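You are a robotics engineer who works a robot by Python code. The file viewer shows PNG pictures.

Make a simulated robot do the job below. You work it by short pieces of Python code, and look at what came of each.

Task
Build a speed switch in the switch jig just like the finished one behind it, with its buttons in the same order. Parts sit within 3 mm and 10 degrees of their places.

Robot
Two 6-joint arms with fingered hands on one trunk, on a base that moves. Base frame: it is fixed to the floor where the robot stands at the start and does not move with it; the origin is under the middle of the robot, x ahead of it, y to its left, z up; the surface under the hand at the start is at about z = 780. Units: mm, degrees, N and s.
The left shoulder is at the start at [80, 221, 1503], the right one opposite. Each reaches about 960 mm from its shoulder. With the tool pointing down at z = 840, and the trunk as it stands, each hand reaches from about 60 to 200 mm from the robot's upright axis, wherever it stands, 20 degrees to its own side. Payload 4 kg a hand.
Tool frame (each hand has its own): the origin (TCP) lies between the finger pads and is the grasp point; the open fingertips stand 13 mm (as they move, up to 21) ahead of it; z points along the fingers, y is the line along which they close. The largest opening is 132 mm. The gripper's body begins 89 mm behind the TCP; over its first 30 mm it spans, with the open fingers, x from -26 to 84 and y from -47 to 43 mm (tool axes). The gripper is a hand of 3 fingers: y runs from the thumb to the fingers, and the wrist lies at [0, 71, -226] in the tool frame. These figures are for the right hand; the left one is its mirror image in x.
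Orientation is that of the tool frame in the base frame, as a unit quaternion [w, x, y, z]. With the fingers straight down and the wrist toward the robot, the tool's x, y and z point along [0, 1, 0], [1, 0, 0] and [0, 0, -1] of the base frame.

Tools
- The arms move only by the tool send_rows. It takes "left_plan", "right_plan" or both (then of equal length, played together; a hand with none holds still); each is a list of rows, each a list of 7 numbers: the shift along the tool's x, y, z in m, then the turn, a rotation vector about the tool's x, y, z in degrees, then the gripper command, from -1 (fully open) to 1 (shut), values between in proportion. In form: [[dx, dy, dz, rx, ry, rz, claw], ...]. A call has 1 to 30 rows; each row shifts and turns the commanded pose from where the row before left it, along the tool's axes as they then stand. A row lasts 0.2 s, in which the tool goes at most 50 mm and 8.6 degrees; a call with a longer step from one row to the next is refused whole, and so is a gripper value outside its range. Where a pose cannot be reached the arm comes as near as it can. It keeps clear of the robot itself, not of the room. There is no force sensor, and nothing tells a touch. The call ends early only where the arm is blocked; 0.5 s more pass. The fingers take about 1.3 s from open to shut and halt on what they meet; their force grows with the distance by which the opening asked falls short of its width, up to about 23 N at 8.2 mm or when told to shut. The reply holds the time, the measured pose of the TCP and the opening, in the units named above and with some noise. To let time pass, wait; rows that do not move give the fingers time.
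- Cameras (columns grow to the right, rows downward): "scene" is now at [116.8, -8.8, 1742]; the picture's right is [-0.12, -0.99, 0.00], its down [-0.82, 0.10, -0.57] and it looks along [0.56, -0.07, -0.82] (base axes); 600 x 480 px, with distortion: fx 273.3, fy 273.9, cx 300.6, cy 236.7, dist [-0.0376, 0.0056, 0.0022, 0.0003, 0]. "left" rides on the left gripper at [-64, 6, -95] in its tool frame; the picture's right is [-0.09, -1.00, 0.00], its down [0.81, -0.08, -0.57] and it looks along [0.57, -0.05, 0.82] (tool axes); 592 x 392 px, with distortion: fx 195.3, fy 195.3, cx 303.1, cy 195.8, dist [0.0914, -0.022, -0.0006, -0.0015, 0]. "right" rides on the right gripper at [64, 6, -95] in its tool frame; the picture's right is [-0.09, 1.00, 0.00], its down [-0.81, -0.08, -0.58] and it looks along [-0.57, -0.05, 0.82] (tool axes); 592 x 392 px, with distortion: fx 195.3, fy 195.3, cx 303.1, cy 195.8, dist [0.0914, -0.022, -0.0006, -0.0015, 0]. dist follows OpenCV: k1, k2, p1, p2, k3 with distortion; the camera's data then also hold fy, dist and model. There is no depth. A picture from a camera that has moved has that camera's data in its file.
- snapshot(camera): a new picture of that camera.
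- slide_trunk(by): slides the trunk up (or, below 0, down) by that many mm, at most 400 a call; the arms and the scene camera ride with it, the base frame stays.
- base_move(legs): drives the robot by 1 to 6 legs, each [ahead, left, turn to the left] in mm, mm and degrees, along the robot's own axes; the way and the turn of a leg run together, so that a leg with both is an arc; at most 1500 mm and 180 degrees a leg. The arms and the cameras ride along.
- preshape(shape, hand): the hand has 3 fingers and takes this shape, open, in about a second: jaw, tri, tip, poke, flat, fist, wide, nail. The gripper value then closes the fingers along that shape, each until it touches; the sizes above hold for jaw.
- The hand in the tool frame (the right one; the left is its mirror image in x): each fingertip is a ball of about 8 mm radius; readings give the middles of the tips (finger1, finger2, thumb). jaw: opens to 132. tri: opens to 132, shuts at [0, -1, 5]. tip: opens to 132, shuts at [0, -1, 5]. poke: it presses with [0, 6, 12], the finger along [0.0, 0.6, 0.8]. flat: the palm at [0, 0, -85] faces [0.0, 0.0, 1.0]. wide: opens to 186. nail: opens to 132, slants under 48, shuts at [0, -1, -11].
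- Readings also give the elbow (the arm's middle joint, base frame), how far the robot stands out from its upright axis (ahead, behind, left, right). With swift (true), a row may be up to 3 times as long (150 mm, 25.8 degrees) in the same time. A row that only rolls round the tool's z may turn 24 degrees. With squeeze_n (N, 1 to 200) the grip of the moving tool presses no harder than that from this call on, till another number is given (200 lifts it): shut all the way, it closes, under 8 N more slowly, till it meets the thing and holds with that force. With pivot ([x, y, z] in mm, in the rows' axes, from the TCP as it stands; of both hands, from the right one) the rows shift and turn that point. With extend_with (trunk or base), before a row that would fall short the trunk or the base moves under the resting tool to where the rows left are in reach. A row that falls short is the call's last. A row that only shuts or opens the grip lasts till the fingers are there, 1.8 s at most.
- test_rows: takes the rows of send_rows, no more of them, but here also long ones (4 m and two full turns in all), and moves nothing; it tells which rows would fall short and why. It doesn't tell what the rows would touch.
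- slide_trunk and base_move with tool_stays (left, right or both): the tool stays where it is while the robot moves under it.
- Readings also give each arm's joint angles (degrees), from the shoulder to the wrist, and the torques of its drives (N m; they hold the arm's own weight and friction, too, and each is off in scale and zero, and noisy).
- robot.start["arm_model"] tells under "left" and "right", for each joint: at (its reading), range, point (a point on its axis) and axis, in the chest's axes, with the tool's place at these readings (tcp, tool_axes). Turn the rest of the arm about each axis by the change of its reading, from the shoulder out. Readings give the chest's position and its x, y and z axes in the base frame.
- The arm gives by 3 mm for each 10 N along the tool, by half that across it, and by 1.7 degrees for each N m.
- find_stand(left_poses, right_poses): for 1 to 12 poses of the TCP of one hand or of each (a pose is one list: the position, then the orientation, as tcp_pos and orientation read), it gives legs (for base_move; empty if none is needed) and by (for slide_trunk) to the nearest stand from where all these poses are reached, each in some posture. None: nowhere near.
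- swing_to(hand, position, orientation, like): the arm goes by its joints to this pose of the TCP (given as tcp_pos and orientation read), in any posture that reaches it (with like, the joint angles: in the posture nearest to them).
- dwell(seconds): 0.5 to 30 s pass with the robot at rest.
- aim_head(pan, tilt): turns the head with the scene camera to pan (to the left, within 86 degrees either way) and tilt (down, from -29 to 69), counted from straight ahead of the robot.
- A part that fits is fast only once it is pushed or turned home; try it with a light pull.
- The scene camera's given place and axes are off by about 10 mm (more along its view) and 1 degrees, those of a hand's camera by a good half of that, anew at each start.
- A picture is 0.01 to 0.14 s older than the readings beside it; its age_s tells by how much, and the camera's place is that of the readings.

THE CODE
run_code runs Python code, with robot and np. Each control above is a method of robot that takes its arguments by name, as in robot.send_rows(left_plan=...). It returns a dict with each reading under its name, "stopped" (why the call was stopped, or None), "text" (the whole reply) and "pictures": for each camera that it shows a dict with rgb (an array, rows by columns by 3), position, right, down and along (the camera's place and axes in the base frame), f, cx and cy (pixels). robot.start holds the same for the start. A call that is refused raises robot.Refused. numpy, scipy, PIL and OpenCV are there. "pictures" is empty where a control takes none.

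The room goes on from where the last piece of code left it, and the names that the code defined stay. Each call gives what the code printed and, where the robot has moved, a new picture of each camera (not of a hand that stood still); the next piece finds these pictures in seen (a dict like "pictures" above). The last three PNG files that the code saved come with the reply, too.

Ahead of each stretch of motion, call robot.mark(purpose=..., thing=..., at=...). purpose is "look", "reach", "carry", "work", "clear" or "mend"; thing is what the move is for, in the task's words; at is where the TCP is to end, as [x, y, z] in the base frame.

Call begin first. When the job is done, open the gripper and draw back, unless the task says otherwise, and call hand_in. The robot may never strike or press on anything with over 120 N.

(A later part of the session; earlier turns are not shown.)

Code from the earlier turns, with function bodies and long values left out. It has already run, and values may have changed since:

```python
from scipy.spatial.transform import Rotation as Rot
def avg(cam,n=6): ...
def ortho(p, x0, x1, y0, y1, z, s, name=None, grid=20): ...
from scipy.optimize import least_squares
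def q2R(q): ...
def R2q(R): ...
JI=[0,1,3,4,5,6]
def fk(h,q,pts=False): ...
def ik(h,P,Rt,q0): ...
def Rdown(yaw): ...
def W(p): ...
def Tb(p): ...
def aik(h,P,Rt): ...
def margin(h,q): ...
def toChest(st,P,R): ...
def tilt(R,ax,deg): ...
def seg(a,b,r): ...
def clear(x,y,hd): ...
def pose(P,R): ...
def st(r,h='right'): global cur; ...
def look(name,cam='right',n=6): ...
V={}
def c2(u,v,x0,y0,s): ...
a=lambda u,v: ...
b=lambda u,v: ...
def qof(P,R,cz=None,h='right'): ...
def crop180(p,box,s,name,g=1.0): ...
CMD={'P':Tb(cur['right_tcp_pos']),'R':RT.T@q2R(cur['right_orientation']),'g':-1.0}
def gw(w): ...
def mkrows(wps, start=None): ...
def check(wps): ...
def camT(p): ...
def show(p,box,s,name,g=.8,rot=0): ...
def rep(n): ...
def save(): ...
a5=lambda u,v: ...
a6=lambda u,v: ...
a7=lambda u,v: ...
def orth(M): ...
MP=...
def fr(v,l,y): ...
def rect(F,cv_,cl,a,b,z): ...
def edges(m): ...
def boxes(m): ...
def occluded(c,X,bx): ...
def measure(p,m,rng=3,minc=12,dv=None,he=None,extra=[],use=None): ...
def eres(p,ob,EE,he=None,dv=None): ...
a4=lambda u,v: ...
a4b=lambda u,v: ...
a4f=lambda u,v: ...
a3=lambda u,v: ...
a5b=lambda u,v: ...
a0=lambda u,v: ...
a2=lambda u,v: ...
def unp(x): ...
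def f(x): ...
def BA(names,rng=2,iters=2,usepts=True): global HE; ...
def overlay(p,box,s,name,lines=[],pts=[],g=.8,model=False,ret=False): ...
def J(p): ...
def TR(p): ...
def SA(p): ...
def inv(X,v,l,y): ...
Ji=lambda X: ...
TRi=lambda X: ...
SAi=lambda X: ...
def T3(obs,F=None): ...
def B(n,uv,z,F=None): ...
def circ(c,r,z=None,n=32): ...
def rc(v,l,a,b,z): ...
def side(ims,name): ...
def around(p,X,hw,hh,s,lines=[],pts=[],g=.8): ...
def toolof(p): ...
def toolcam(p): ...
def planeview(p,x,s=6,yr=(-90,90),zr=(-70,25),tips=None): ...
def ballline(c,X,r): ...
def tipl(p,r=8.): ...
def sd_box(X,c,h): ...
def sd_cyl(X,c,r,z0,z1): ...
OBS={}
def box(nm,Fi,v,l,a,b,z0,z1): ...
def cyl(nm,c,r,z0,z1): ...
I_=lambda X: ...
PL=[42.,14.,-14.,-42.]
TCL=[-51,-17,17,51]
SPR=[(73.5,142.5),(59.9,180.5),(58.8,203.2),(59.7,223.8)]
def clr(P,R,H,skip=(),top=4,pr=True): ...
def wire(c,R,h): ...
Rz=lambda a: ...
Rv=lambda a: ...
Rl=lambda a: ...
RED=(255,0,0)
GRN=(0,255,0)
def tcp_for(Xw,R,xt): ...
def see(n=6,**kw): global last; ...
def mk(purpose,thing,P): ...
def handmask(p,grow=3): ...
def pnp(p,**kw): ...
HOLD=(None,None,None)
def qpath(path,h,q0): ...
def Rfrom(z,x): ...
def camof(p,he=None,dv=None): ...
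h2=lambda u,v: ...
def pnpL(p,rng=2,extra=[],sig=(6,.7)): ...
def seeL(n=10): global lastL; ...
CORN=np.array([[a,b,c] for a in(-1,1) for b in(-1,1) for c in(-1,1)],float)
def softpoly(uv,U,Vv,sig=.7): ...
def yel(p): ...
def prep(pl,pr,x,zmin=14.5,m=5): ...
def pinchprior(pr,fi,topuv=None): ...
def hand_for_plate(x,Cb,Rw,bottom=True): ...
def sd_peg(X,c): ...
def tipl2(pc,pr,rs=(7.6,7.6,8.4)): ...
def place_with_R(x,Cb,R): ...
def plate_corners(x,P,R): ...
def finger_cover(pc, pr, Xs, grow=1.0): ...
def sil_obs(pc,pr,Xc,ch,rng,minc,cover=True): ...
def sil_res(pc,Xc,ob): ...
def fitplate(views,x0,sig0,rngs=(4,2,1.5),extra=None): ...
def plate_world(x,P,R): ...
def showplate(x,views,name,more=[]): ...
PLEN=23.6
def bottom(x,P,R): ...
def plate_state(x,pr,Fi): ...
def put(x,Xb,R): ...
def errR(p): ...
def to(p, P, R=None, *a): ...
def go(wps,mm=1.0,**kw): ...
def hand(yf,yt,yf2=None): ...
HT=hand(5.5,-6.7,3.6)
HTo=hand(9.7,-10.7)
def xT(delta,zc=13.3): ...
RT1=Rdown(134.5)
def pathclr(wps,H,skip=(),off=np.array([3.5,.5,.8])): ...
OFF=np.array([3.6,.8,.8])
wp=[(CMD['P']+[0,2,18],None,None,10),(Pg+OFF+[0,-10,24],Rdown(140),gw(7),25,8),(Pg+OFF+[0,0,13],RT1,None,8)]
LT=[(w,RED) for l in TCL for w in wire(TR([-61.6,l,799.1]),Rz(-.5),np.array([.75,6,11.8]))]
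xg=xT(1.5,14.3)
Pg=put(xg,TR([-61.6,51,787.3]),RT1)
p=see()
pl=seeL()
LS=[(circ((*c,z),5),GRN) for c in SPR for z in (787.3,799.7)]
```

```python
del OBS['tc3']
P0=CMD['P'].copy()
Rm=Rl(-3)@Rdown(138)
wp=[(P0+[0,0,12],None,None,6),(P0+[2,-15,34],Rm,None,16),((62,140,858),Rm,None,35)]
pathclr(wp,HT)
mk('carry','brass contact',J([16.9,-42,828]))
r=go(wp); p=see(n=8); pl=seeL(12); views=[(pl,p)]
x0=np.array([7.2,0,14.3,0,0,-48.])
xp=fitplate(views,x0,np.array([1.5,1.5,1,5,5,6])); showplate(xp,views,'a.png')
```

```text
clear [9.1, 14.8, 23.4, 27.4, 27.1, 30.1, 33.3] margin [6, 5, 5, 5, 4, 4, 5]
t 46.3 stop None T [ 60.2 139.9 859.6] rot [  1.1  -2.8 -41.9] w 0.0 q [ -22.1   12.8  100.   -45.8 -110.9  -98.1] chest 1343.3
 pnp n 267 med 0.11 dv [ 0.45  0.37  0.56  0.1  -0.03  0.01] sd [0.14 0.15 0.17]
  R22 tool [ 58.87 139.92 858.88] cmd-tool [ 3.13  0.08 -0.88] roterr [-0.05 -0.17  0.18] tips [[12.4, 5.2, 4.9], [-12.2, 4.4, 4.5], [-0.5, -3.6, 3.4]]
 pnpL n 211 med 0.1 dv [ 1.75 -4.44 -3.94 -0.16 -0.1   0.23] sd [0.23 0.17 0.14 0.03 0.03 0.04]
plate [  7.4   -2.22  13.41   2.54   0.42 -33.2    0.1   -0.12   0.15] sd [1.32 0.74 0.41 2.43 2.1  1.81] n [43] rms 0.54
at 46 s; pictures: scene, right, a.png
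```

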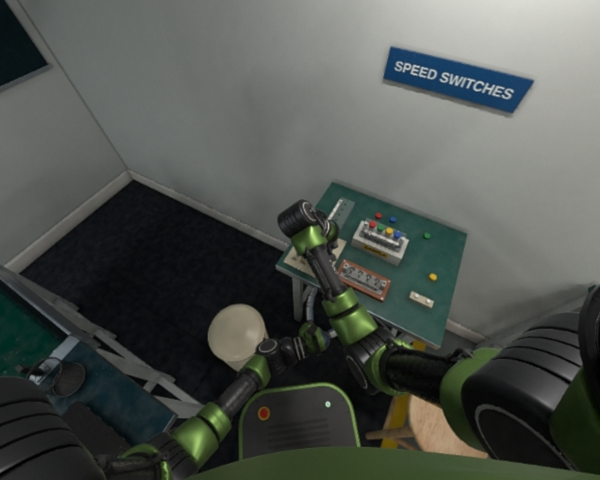

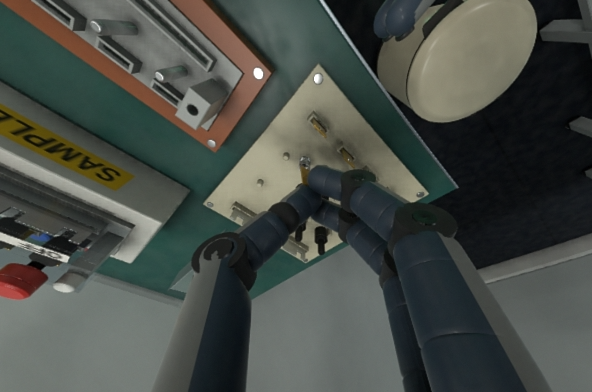

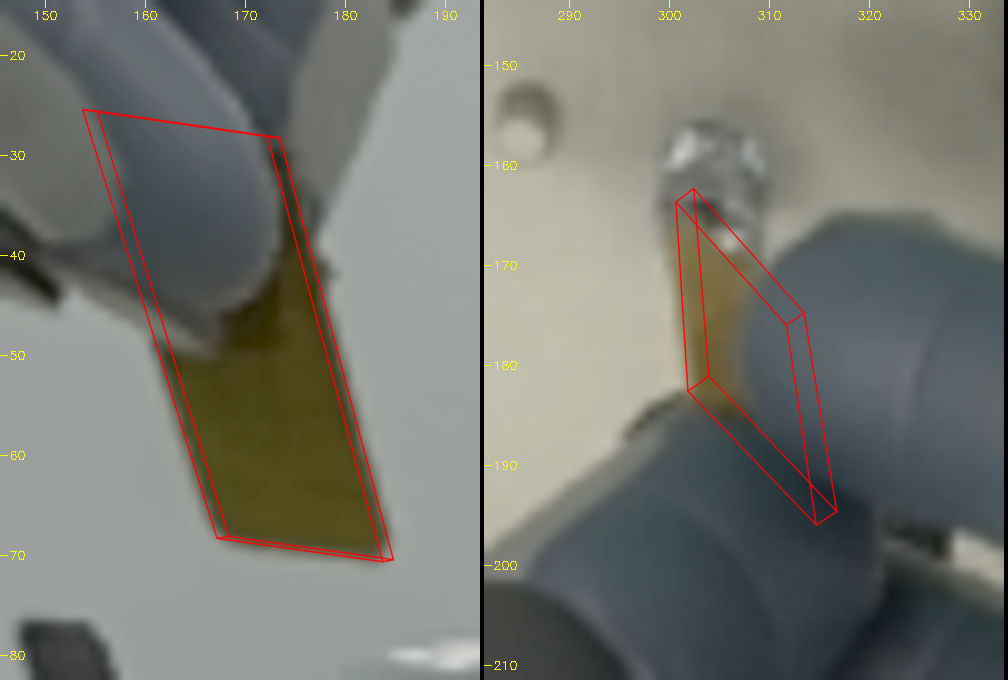

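```python
def fitplate(views,x0,sig0,rngs=(3,2,1.5),prior0=None):
    x=np.r_[np.array(x0[:6],float),0,0,0]; x0=np.array(x0[:6] if prior0 is None else prior0,float)
    vs=[(pl,pr,1) for pl,pr in views]+[(pr,pr,0) for pl,pr in views]
    for rg in rngs:
        OBp=[sil_obs(pc,pr,plate_corners(x,pr['P']+k*x[6:],pr['R']),yel(pc),rg,4) for pc,pr,k in vs]
        def f(x):
            r=np.concatenate([sil_res(pc,plate_corners(x,pr['P']+k*x[6:],pr['R']),ob) for (pc,pr,k),ob in zip(vs,OBp)])/.35
            return np.r_[np.sign(r)*np.sqrt(np.log1p(r*r))*.8,(x[:6]-x0)/sig0,x[6:]/.5]
        s=least_squares(f,x); x=s.x
    print('plate',x,'sd',np.sqrt(np.diag(np.linalg.inv(s.jac.T@s.jac)))[:6],'n',[len(o) for o in OBp],'rms',np.sqrt(np.mean(s.fun**2)).round(2)); return x
SG=np.array([1.5,1.5,1,5,5,4]); x0=np.array([7.2,-1,14,0,0,-50.])
xp=fitplate(views,x0,SG)
def plate_R(x,Rw):
    C,Rp=plate_world(x,np.zeros(3),np.eye(3)); return Rw@Rp.T
Rw=Rl(8)@Rz(-.55)@Rz(180); Rh=plate_R(xp,Rw); print('yaw',np.degrees(np.arctan2(Rh[1,1],Rh[0,1])))
Ph=put(xp,J([16.9,-42,813]),Rh)
wp=[to(p,np.array([85,40,862]),None,35),to(p,Ph+[0,10,16],Rh,30),to(p,Ph,Rh,10)]
pathclr(wp,HT,off=p['cmd'][0]-p['P'])
showplate(xp,views,'a.png')
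```

```text
plate [  7.16  -1.87  13.48   5.6   -3.73 -47.57   0.21  -0.28   0.15] sd [0.31 0.19 0.46 0.48 0.63 2.82] n [46, 19] rms 0.6
yaw 131.00694874324947
clear [35.8, 18.7, 20.9, 23.1, 22.7, 24.3, 15.9, 8.4] margin [6, 8, 10, 7, 4, 2, 3, 4]
at 46 s; pictures: a.png
```

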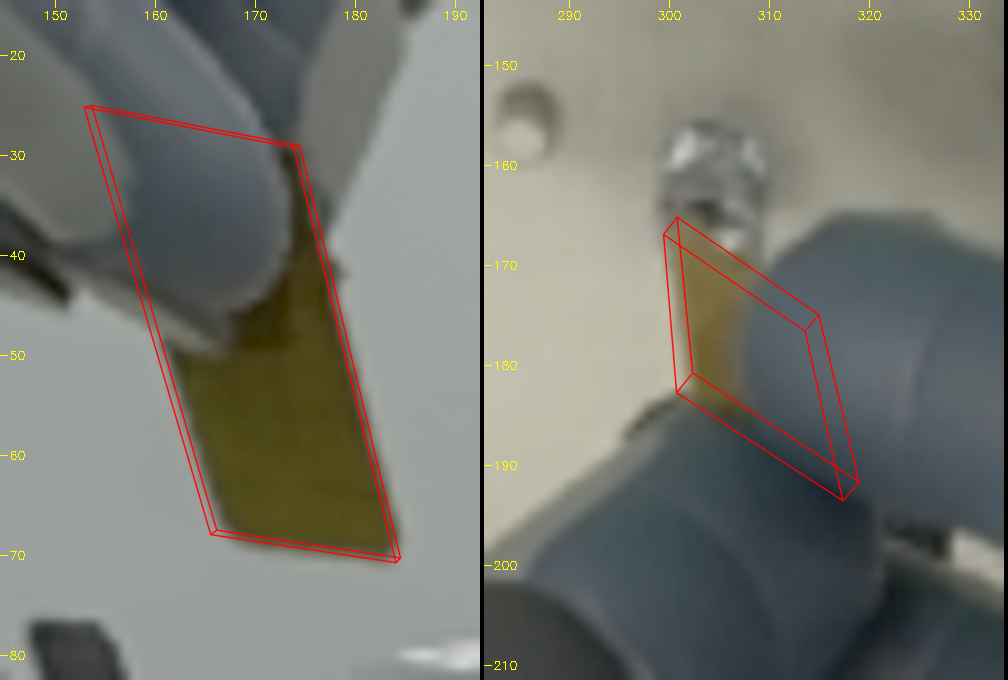

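```python
Rmid=Rot.from_matrix(Rh).as_matrix()@Rot.from_rotvec(Rot.from_matrix(Rh.T@p['R']).as_rotvec()*.35).as_matrix()
wp=[to(p,np.array([85,40,862]),None,35),to(p,Ph+[0,10,16],Rmid,30),to(p,Ph,Rh,10)]
r=go(wp+[HOLD]); p=see(n=8); pl=seeL(12); views.append((pl,p))
xp=fitplate(views,xp,SG,prior0=x0); plate_state(xp,p,Ji)
showplate(xp,views[-1:],'a.png',[(J(rc(16.9,-42,1.9,7.6,806)),GRN)])
```

```text
t 48.4 stop None T [104.5 -39.4 835.1] rot [ -7.3  13.1 -47.9] w 0.0 q [   5.     7.6  103.7  -35.5 -110.8 -118.9] chest 1343.1
 pnp n 263 med 0.1 dv [-0.17  0.8   0.71  0.05  0.01  0.  ] sd [0.13 0.09 0.12]
  R23 tool [102.81 -38.47 835.05] cmd-tool [2.36 0.83 0.68] roterr [-0.34 -0.07  0.06] tips [[12.4, 5.2, 4.9], [-12.2, 4.4, 4.5], [-0.5, -3.6, 3.4]]
 pnpL n 200 med 0.14 dv [ 1.89 -4.71 -3.99 -0.15 -0.08  0.2 ] sd [0.24 0.17 0.15 0.03 0.03 0.04]
plate [  7.34  -1.82  13.41   6.26  -3.34 -49.57  -0.2   -0.32   0.1 ] sd [0.27 0.17 0.43 0.45 0.61 2.55] n [45, 18, 19, 15] rms 0.65
  bottom ends [ 17.16 -37.35 811.63] [ 17.57 -49.34 811.75] lean v 7.7  tilt l 0.8
at 48 s; pictures: scene, right, a.png
```

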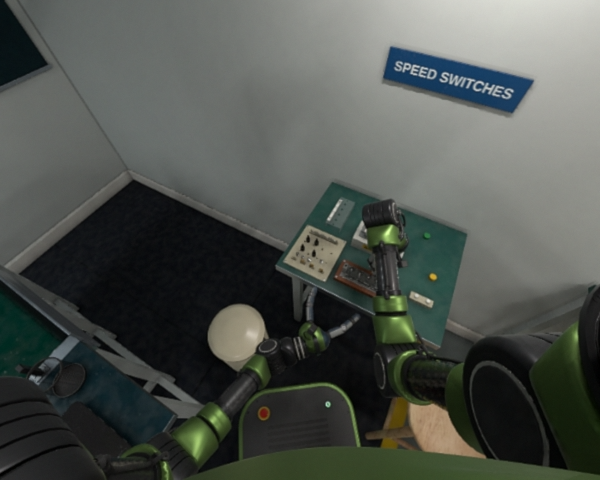

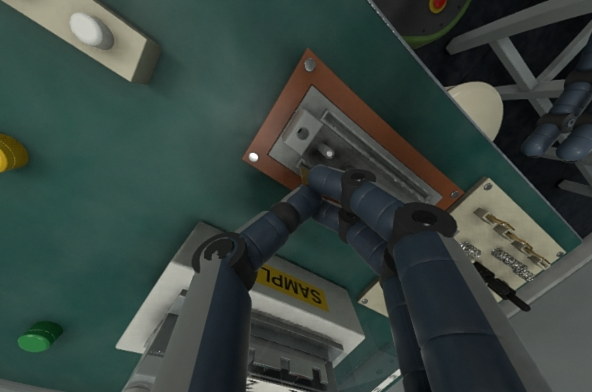

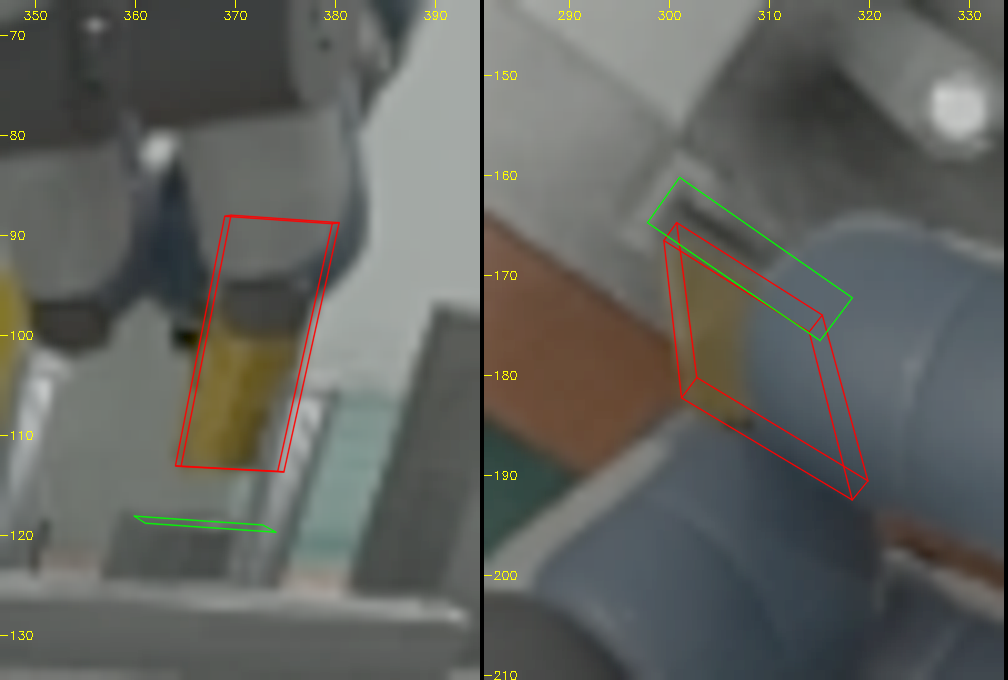

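```python
def bot(x,p):
    a,b,_=bottom(x,p['P']+x[6:9],p['R']); return (a+b)/2
d=J([16.9,-42,807.3])-bot(xp,p); print(d)
r=go([(CMD['P']+d,None,None,3)]); p=see(n=8); pl=seeL(10); plate_state(xp,p,Ji)
showplate(xp,[(pl,p)],'a.png',[(J(rc(16.9,-42,1.9,7.6,806)),GRN)])
clr(p['P']+[0,0,-4.5],p['R'],hand(5.2,-3.6,4.4)); clr(p['P']+[0,0,-4.5],p['R'],HTo)
```

```text
[-0.45  1.35 -4.39]
t 49.4 stop None T [103.6 -37.6 829.8] rot [ -7.1  13.5 -48. ] w 0.0 q [   5.     7.6  102.9  -35.  -110.4 -118.3] chest 1343.1
 pnp n 264 med 0.13 dv [-0.73 -1.19 -0.   -0.1  -0.02 -0.14] sd [0.12 0.08 0.11]
  R24 tool [102.24 -36.8  830.23] cmd-tool [2.48 0.51 1.11] roterr [-0.09  0.25  0.01] tips [[12.4, 5.2, 4.9], [-12.2, 4.4, 4.5], [0.1, -2.7, 3.3]]
 pnpL n 194 med 0.17 dv [ 1.87 -4.75 -3.94 -0.14 -0.09  0.2 ] sd [0.24 0.17 0.15 0.03 0.03 0.04]
  bottom ends [ 16.44 -35.58 806.86] [ 16.84 -47.58 806.93] lean v 8.0  tilt l 0.5
[(3.1, 'peg3', 'f1:0'), (8.5, 'rim3', 'th:0'), (9.2, 'rim2', 'f2:0'), (10.5, 'post-1', 'f1:0')]
[(1.9, 'peg3', 'f1:0'), (8.1, 'rim2', 'f2:0'), (9.9, 'peg2', 'f1:4'), (10.0, 'rim3', 'th:0')]
at 49 s; pictures: scene, right, a.png
```

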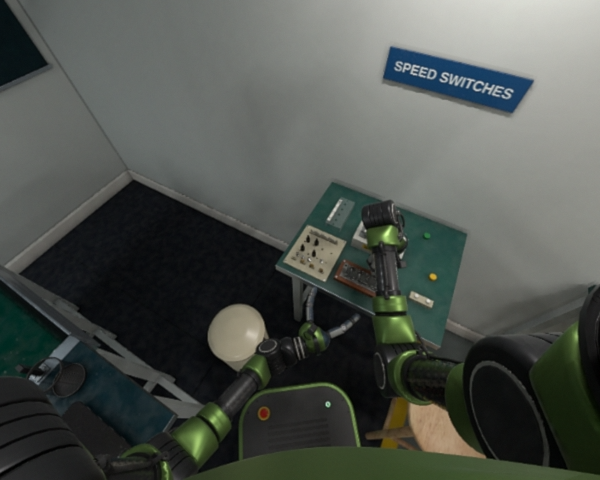

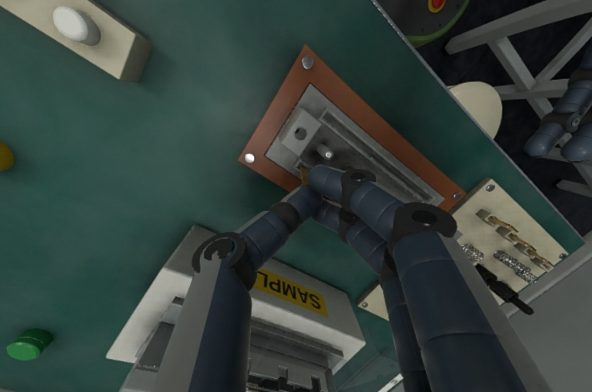

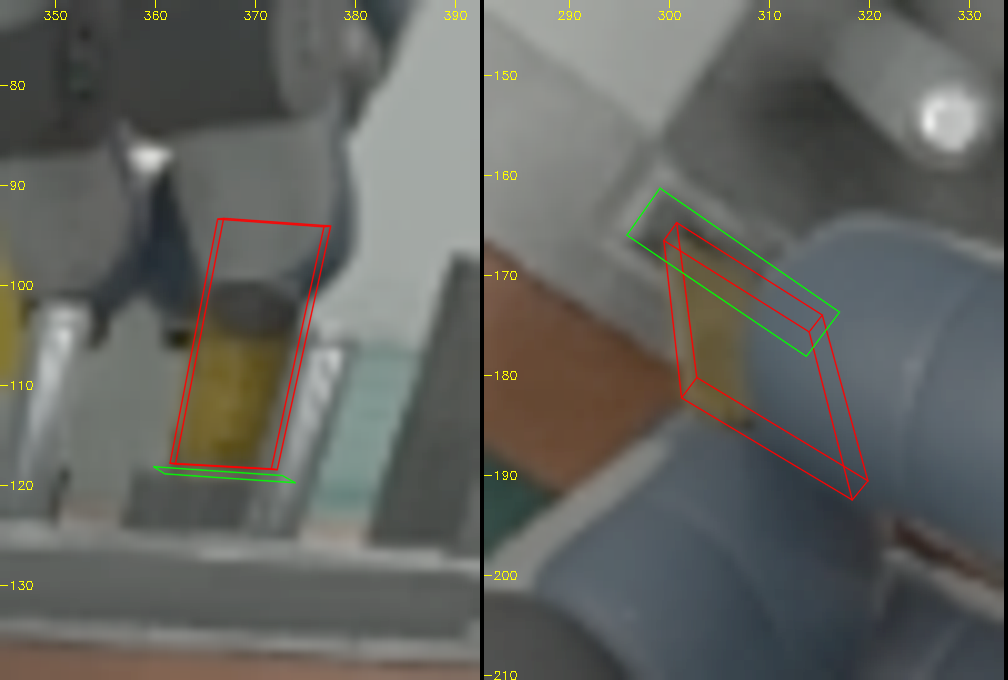

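```python
P0=CMD['P'].copy()
r=go([(P0+[-.3,-.3,-5],None,None,2.5),HOLD,(None,None,gw(4))]); print(r['right_fingertips'])
p=see(n=6); pl=seeL(10)
LJc=[(w,RED) for l in PL for w in wire(J([16.9,l,809.9]),Rz(-.5),np.array([.75,6,11.8]))]
side([around(pl,J([16.9,-42,815]),30,30,10,LJc,g=.6),around(p,J([16.9,-42,815]),36,30,10,LJc,g=.6)],'a.png')
```

```text
t 51.2 stop None T [104.  -37.  826.1] rot [ -7.1  13.5 -48. ] w 3.4 q [   4.9    7.4  102.4  -34.8 -109.8 -117.8] chest 1343.1
[[11.2, 9.7, 4.7], [-12.2, 9.5, 5.4], [0.5, -10.0, 4.6]]
 pnp n 258 med 0.11 dv [-1.04  0.09  0.4  -0.06  0.03 -0.05] sd [0.12 0.08 0.11]
  R25 tool [101.91 -36.19 825.63] cmd-tool [ 2.51 -0.4   0.71] roterr [0.02 0.22 0.  ] tips [[11.2, 9.7, 4.7], [-12.2, 9.5, 5.4], [0.5, -10.0, 4.6]]
 pnpL n 193 med 0.16 dv [ 1.87 -4.76 -3.94 -0.14 -0.08  0.2 ] sd [0.24 0.17 0.15 0.03 0.03 0.04]
at 51 s; pictures: scene, right, a.png
```

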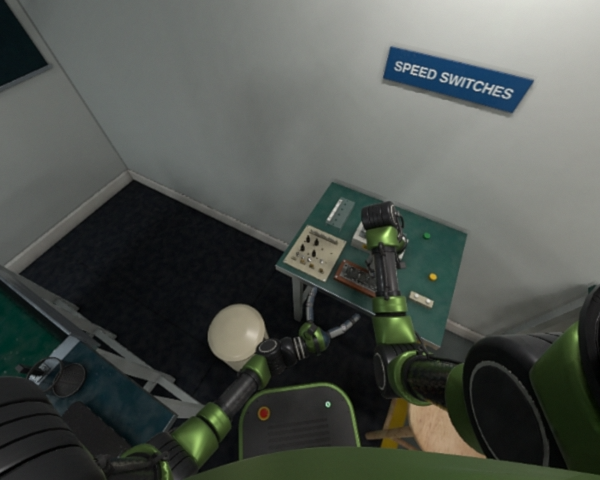

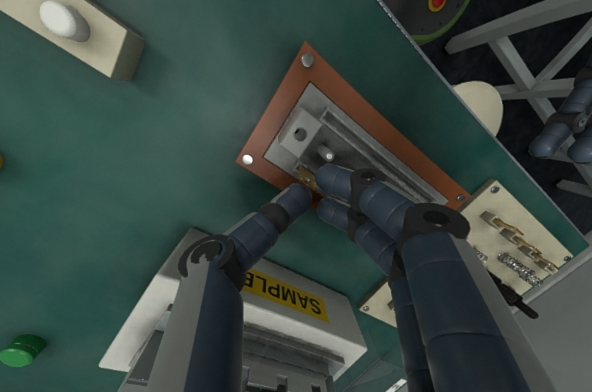

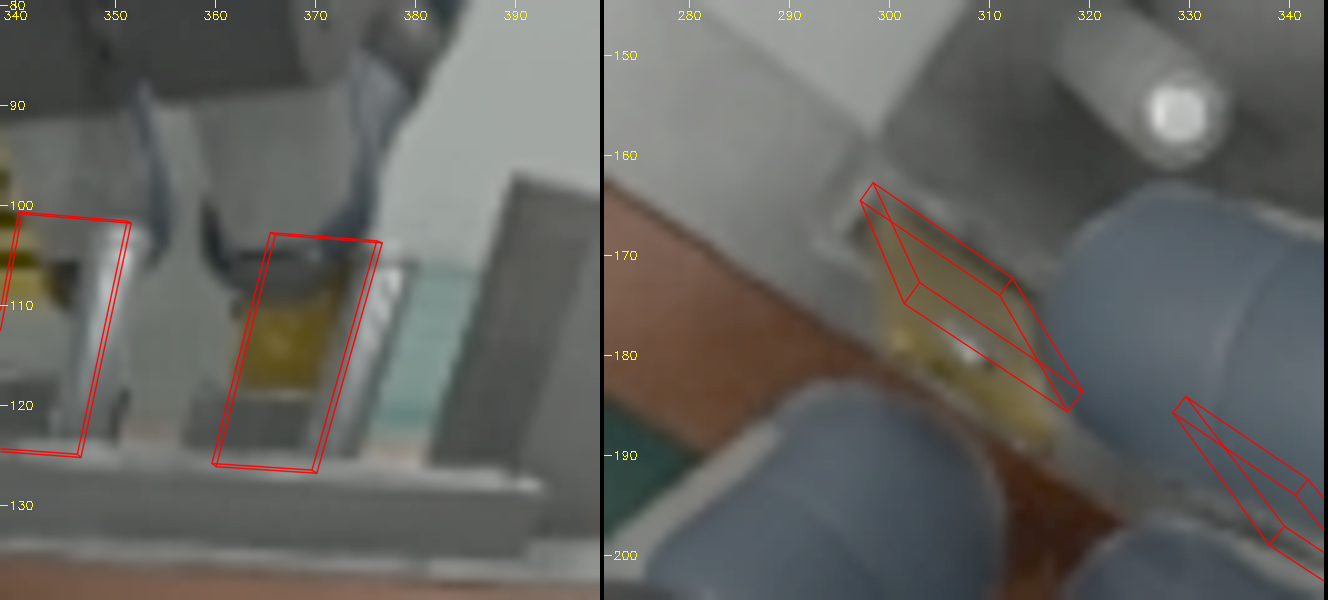

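```python
mk('clear','brass contact',p['P']+[0,10,24])
r=go([(CMD['P']+[1,0,10],None,None,6),(CMD['P']+[-2,12,24],errR(p)@Rl(4)@Rdown(140),gw(7),12)]); p=see(n=8); pl=seeL(16)
def fit_placed(l,views,x0=None,Fw=J,v=16.9,zc=809.9):
    # plate pose in the jig frame
    Rj=Rz(MP['jy']); x=np.array([v,l,zc,0,0,0.]) if x0 is None else np.array(x0,float); xn=np.array([v,l,zc,0,0,0.])
    def cor(x): return Fw(x[:3])+(CORN*[.75,5.9,PLEN/2])@(Rj@Rot.from_rotvec(np.radians(x[3:])).as_matrix()).T
    def keep(pc,Xc,ob):
        if len(ob)==0: return ob
        X=Xc[ob[:,0].astype(int)]+(Xc[ob[:,1].astype(int)]-Xc[ob[:,0].astype(int)])*ob[:,2:3]
        ok=X[:,2]>zc-2.5; c=camof(pc)['position']
        for i in range(len(X)):
            S=X[i]+(c-X[i])*np.linspace(0.01,.25,60)[:,None]
            if min(OBS[k](S).min() for k in OBS if k[:3] in('peg','pos'))<1: ok[i]=False
        return ob[ok]
    for rg in (3,2,1.5):
        OBp=[keep(pc,cor(x),sil_obs(pc,pr,cor(x),yel(pc),rg,4)) for pc,pr in views]
        def f(x):
            r=np.concatenate([sil_res(pc,cor(x),ob) for (pc,pr),ob in zip(views,OBp)])/.35
            Rp=Rot.from_rotvec(np.radians(x[3:])).as_matrix(); b=x[:3]-Rp[:,2]*7
            return np.r_[np.sign(r)*np.sqrt(np.log1p(r*r))*.8,(b[:2]-xn[:2])/.5,(x[2]-zc)/2,x[3:]/[5,8,3]]
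        s=least_squares(f,x); x=s.x
    print('placed',x,'sd',np.sqrt(np.diag(np.linalg.inv(s.jac.T@s.jac))),[len(o) for o in OBp])
    L=[(w,RED) for w in wire(Fw(x[:3]),Rj@Rot.from_rotvec(np.radians(x[3:])).as_matrix(),np.array([.75,5.9,PLEN/2]))]
    return x,L
xq,L=fit_placed(-42,[(pl,p),(p,p),(V['R25'],V['R25'])],[18,-42,810,0,8,0])
side([around(pl,J([16.9,-42,815]),24,24,12,L,g=.6),around(p,J([16.9,-42,815]),30,24,12,L,g=.6)],'a.png')
side([around(pl,J([16.9,-42,815]),24,24,12,g=.6),around(p,J([16.9,-42,815]),30,24,12,g=.6)],'b.png')
```

```text
t 52.7 stop None T [102.3 -25.2 849.8] rot [ -1.5   3.4 -39.8] w 5.5 q [   0.7    2.   113.1  -37.3 -102.5 -119.2] chest 1343.1
 pnp n 279 med 0.1 dv [ 0.38 -0.66 -0.22  0.02  0.03 -0.01] sd [0.14 0.1  0.13]
  R26 tool [100.84 -24.25 850.51] cmd-tool [ 1.57 -0.35 -0.17] roterr [-0.1  -0.03  0.2 ] tips [[11.8, 12.4, 5.0], [-12.7, 10.4, 5.0], [0.3, -13.0, 4.3]]
 pnpL n 226 med 0.13 dv [ 1.91 -4.69 -4.   -0.14 -0.07  0.21] sd [0.23 0.16 0.14 0.02 0.03 0.04]
placed [ 17.81 -42.04 810.73  -0.54   7.36  -0.71] sd [0.17 0.13 0.16 1.07 0.93 1.01] [17, 21, 18]
at 53 s; pictures: scene, right, a.png, b.png
```

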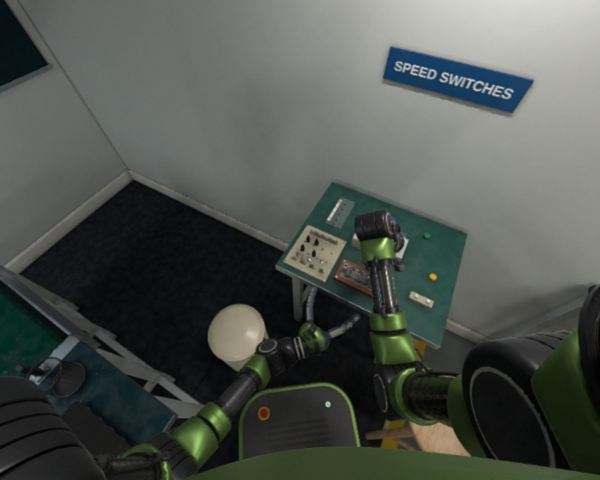

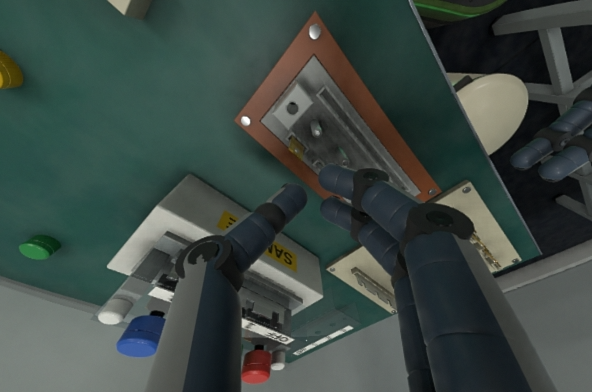

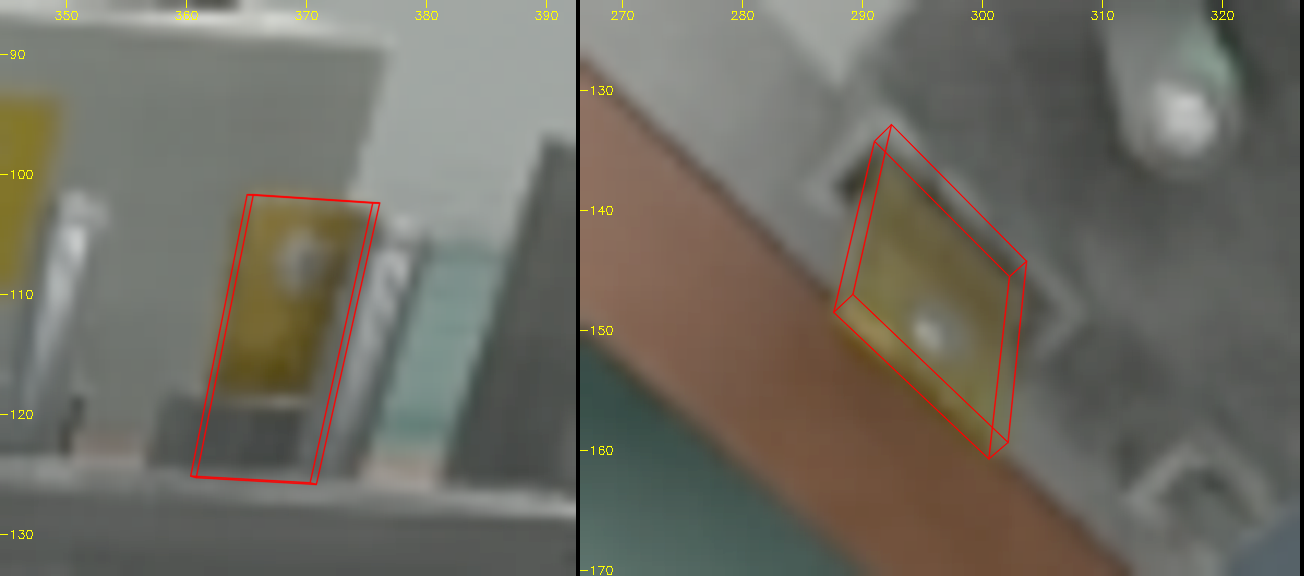

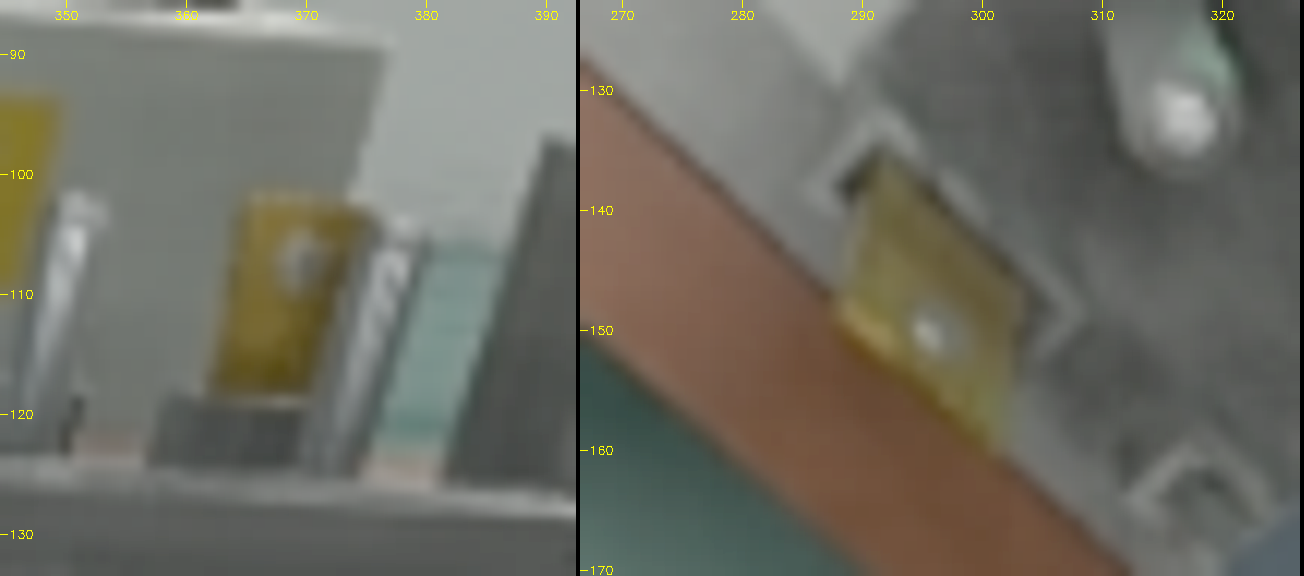

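```python
t=p['tips']; Hn=hand(11.5,-12.8)
for lean in (4,10,14):
    R=Rl(lean)@Rdown(137)
    for v in (30,24.8):
        P=tcp_for(J([v,-42,826]),R,(0,-12.8,3.9)); print(lean,v,P,round(margin('right',qof(P,R))),end=' '); clr(P,R,Hn,top=3)
```

```text
4 30 [ 97.13 -35.53 830.54] 14 [(-0.2, 'peg3', 'f1:0'), (8.5, 'peg2', 'f2:3'), (12.2, 'rim2', 'f2:0')]
4 24.8 [ 91.93 -35.48 830.54] 13 [(-0.9, 'peg3', 'f1:0'), (4.2, 'peg2', 'f2:2'), (12.0, 'rim3', 'th:0')]
10 30 [ 97.65 -35.53 831.47] 10 [(1.6, 'peg3', 'f1:0'), (9.7, 'peg2', 'f2:2'), (13.2, 'rim2', 'f2:0')]
10 24.8 [ 92.45 -35.48 831.47] 10 [(0.9, 'peg3', 'f1:0'), (5.3, 'peg2', 'f2:1'), (12.0, 'rim3', 'th:0')]
14 30 [ 98.06 -35.53 832.05] 8 [(3.0, 'peg3', 'f1:0'), (10.5, 'peg2', 'f2:1'), (13.8, 'rim2', 'f2:0')]
14 24.8 [ 92.86 -35.48 832.05] 7 [(2.2, 'peg3', 'f1:0'), (5.9, 'peg2', 'f2:1'), (12.0, 'rim3', 'th:0')]
at 53 s; pictures: none, as the robot has not moved
```

```python
R=Rl(12)@Rdown(137); Pa=tcp_for(J([31.5,-42,826]),R,(0,-12.8,3.9)); Pn=tcp_for(J([24.9,-42,826]),R,(0,-12.8,3.9))
mk('mend','brass contact',Pn)
r=go([to(p,Pa+[0,0,7],R,12),to(p,Pa,R,7)]); p=see(); print(p['P']-Pa)
r=go([to(p,Pn,R,3),HOLD]); p=see(); print(p['P']-Pn); pl=seeL()
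side([around(pl,J([16.9,-42,815]),24,24,12,LJc,g=.6),around(p,J([16.9,-42,815]),30,24,12,LJc,g=.6)],'a.png')
```

```text
t 53.7 stop None T [ 99.5 -36.2 831.9] rot [ -4.6  11.3 -42.9] w 5.5 q [   4.4    4.7  107.   -33.8 -106.2 -120.4] chest 1342.1
 pnp n 250 med 0.1 dv [-0.54 -0.33 -0.42 -0.03  0.02 -0.01] sd [0.13 0.09 0.12]
  R27 tool [ 98.92 -35.75 831.38] cmd-tool [ 2.   -0.14  0.21] roterr [-0.28 -0.19  0.08] tips [[11.8, 12.4, 5.0], [-12.7, 10.4, 5.0], [0.3, -13.0, 4.3]]
[-0.43 -0.21 -0.38]
t 55.3 stop None T [ 96.  -37.3 832.5] rot [ -4.3  11.5 -43. ] w 5.5 q [   4.3    4.2  107.8  -33.3 -106.6 -120.3] chest 1342.0
 pnp n 241 med 0.1 dv [-0.77 -0.57  0.18  0.04  0.02  0.01] sd [0.13 0.09 0.13]
  R28 tool [ 93.96 -35.55 831.52] cmd-tool [ 0.79 -0.06  0.45] roterr [-0.05 -0.01 -0.07] tips [[11.8, 12.4, 5.0], [-12.7, 10.4, 5.0], [0.3, -13.0, 4.3]]
[ 1.21 -0.08 -0.24]
 pnpL n 202 med 0.13 dv [ 1.92 -4.74 -3.94 -0.14 -0.08  0.2 ] sd [0.24 0.17 0.15 0.03 0.03 0.04]
at 55 s; pictures: scene, right, a.png
```

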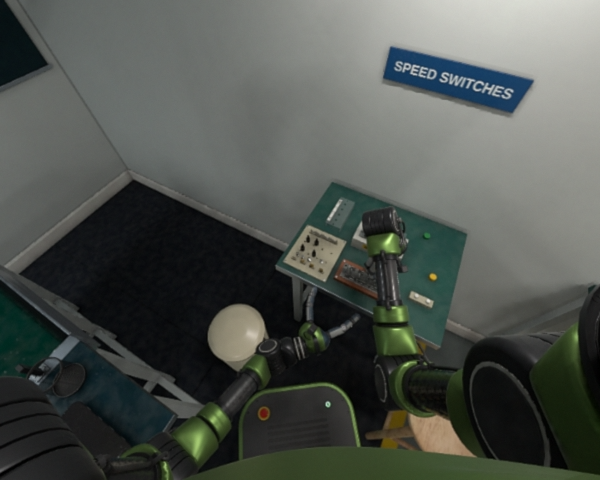

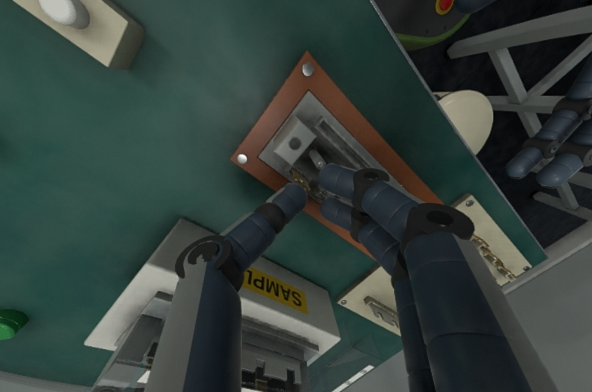

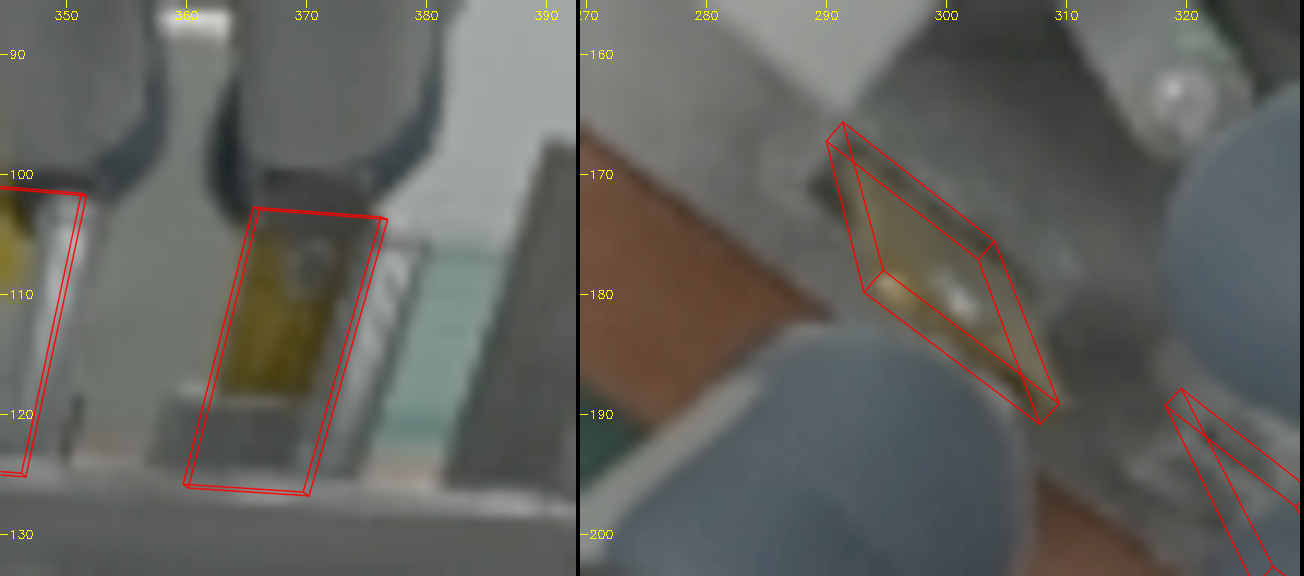

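```python
box('c3',Ji,16.9,-42,.8,6,790,822)
def approach_contact(i,delta):
    global xg,Pg,p
    xg=xT(delta,14.3); xg[:2]+=[.4,.5]; Pg=put(xg,TR([-61.6,TCL[i],787.3]),RT1); O=np.array([3.2,.6,1.3])
    wp=[(CMD['P']+[1,0,12],None,None,8),((90,max(CMD['P'][1]+25,20),858),Rl(-1)@Rdown(140),None,35),(Pg+O+[8,-30,40],Rl(-3)@Rdown(139),None,45),(Pg+O+[0,0,22],Rdown(136),None,22),(Pg+O+[0,0,13],RT1,None,9)]
    pathclr(wp,hand(11.5,-12.8),off=O); mk('reach','brass contact',Pg)
    go(wp); p=see(); print('to go',Pg-p['P'])
    LT=[(w,RED) for l in TCL[:i+1] for w in wire(TR([-61.6,l,799.1]),Rz(-.5),np.array([.75,6,11.8]))]
    overlay(p,(250,130,380,240),8,'a.png',LT+tipl(p))
approach_contact(2,1.5)
```

```text
clear [2.5, 7.9, 15.9, 21.1, 14.2, 21.3, 30.2, 29.3, 21.7, 14.9, 7.7] margin [8, 7, 9, 11, 9, 7, 6, 5, 4, 4, 4]
t 58.1 stop None T [ 48.5 200.9 826.7] rot [ -0.3   0.2 -45.3] w 5.5 q [ -25.8   20.6   83.6  -41.5 -111.4  -87.2] chest 1342.5
 pnp n 172 med 0.16 dv [-0.59 -0.7   0.45  0.04  0.06 -0.06] sd [0.12 0.17 0.15]
  R29 tool [ 46.77 201.68 826.63] cmd-tool [ 2.92 -0.05  1.07] roterr [-0.21  0.32  0.12] tips [[11.8, 12.4, 5.0], [-12.7, 10.4, 5.0], [0.4, -13.4, 4.6]]
to go [ -0.28  -0.65 -13.23]
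at 58 s; pictures: scene, right, a.png
```

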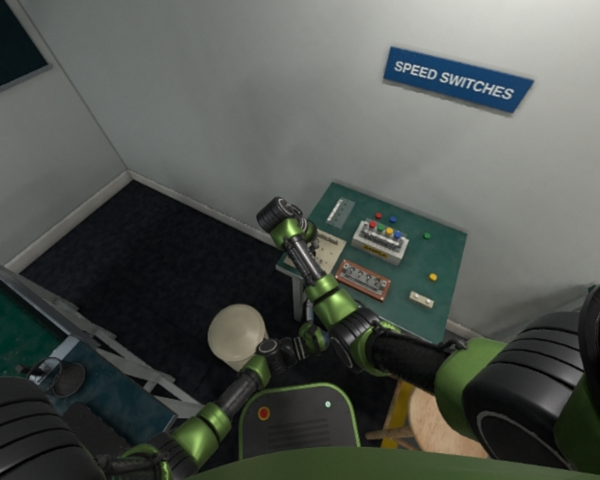

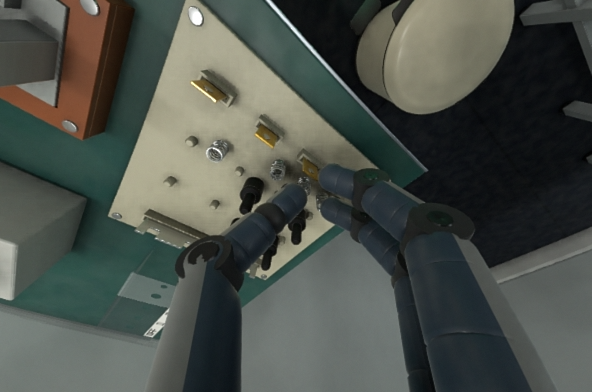

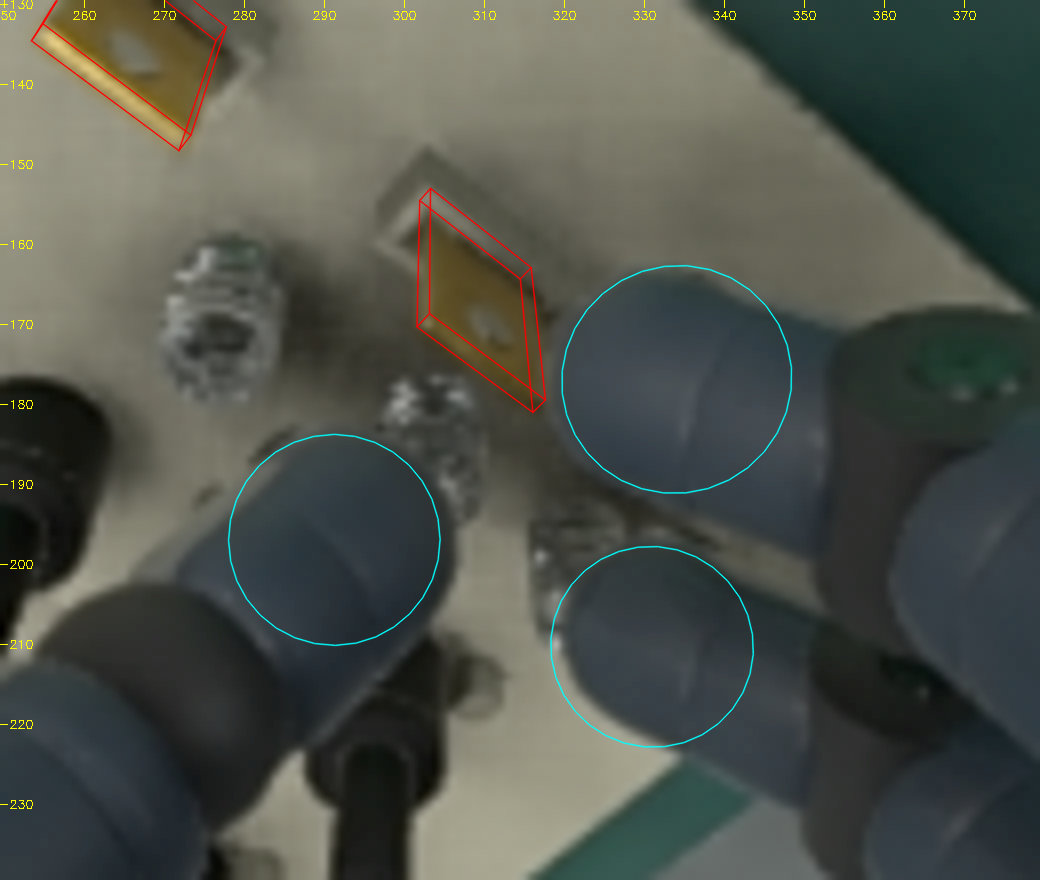

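```python
def pinch_contact(i):
    global p
    go([to(p,Pg+[0,0,.2],RT1,6.5),HOLD,(None,None,1.0),HOLD],squeeze_n=6); p=see(); print(p['P']-Pg)
    overlay(p,(270,150,360,230),8,'b.png')
    OBS.pop('tc%d'%i,None)
def carry_contact(k,lean=4,tl=0,xguess=None):
    global p,pl,views,xp,Rw
    xx=xp[:6] if xguess is None else xguess
    P0=CMD['P'].copy(); Rm=Rl(-3)@Rdown(138); Rw=Rl(lean)@Rv(tl)@Rz(179.45); Rh=plate_R(xx,Rw); Ph=put(xx,J([17.5,PL[k],815]),Rh); O=np.array([2.4,.6,.7])
    Rmid=Rh@Rot.from_rotvec(Rot.from_matrix(Rh.T@Rm).as_rotvec()*.4).as_matrix()
    wp=[(P0+[0,0,12],None,None,6),(P0+[3,-15,34],Rm,None,18),((88,max(Ph[1]+40,70),864),Rm,None,40),(Ph+O+[0,6,20],Rmid,None,35),(Ph+O,Rh,None,11)]
    pathclr(wp,HT,off=O); mk('carry','brass contact',put(xx,J([16.9,PL[k],801]),Rh))
    go(wp+[HOLD]); p=see(n=10); pl=seeL(14); views=[(pl,p)]
    xp=fitplate(views,xx,np.array([1,1,.7,4,4,2.5])); plate_state(xp,p,Ji)
    showplate(xp,views[-1:],'a.png',[(J(rc(16.9,PL[k],1.9,7.6,806)),GRN)])
XP1=xp.copy()
pinch_contact(2); carry_contact(2)
```

```text
t 60.0 stop None T [ 48.1 200.1 814.4] rot [  0.   -0.2 -45.3] w 0.0 q [ -25.9   19.9   82.6  -41.2 -109.8  -85.6] chest 1342.5
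 pnp n 89 med 0.1 dv [ 0.32 -1.06  1.46  0.06 -0.04 -0.08] sd [0.12 0.23 0.18]
  R30 tool [ 45.9  200.6  813.65] cmd-tool [3.5  0.38 1.02] roterr [-0.25  0.2   0.23] tips [[12.0, 5.3, 5.1], [-11.6, 3.8, 4.1], [0.2, -3.6, 3.1]]
[-0.59 -0.43  0.25]
clear [8.7, 14.5, 22.3, 26.7, 28.3, 33.6, 28.3, 20.9, 21.7, 25.5, 26.8, 17.7, 9.3] margin [5, 4, 4, 5, 5, 6, 7, 8, 7, 6, 5, 4, 4]
t 63.1 stop None T [102.8 -11.7 839.1] rot [ -5.2   9.9 -50. ] w 0.0 q [   0.9    8.1  103.8  -37.1 -111.5 -112.9] chest 1343.7
 pnp n 288 med 0.11 dv [-1.66  0.25  0.71 -0.03  0.05 -0.02] sd [0.12 0.09 0.1 ]
  R31 tool [102.1  -10.22 839.07] cmd-tool [2.   0.86 0.69] roterr [-0.14 -0.04  0.07] tips [[12.0, 5.3, 5.1], [-11.3, 4.5, 4.1], [0.2, -3.6, 3.1]]
 pnpL n 197 med 0.16 dv [ 1.92 -4.74 -3.88 -0.14 -0.06  0.21] sd [0.23 0.17 0.15 0.02 0.03 0.04]
plate [  6.17  -1.24  14.38   5.44  -2.69 -50.06  -0.21  -0.39  -0.78] sd [0.28 0.19 0.4  0.69 1.2  2.22] n [18, 13] rms 0.54
  bottom ends [ 17.78  -7.58 813.15] [ 17.89 -19.58 813.23] lean v 5.0  tilt l 0.4
at 63 s; pictures: scene, right, b.png, a.png
```

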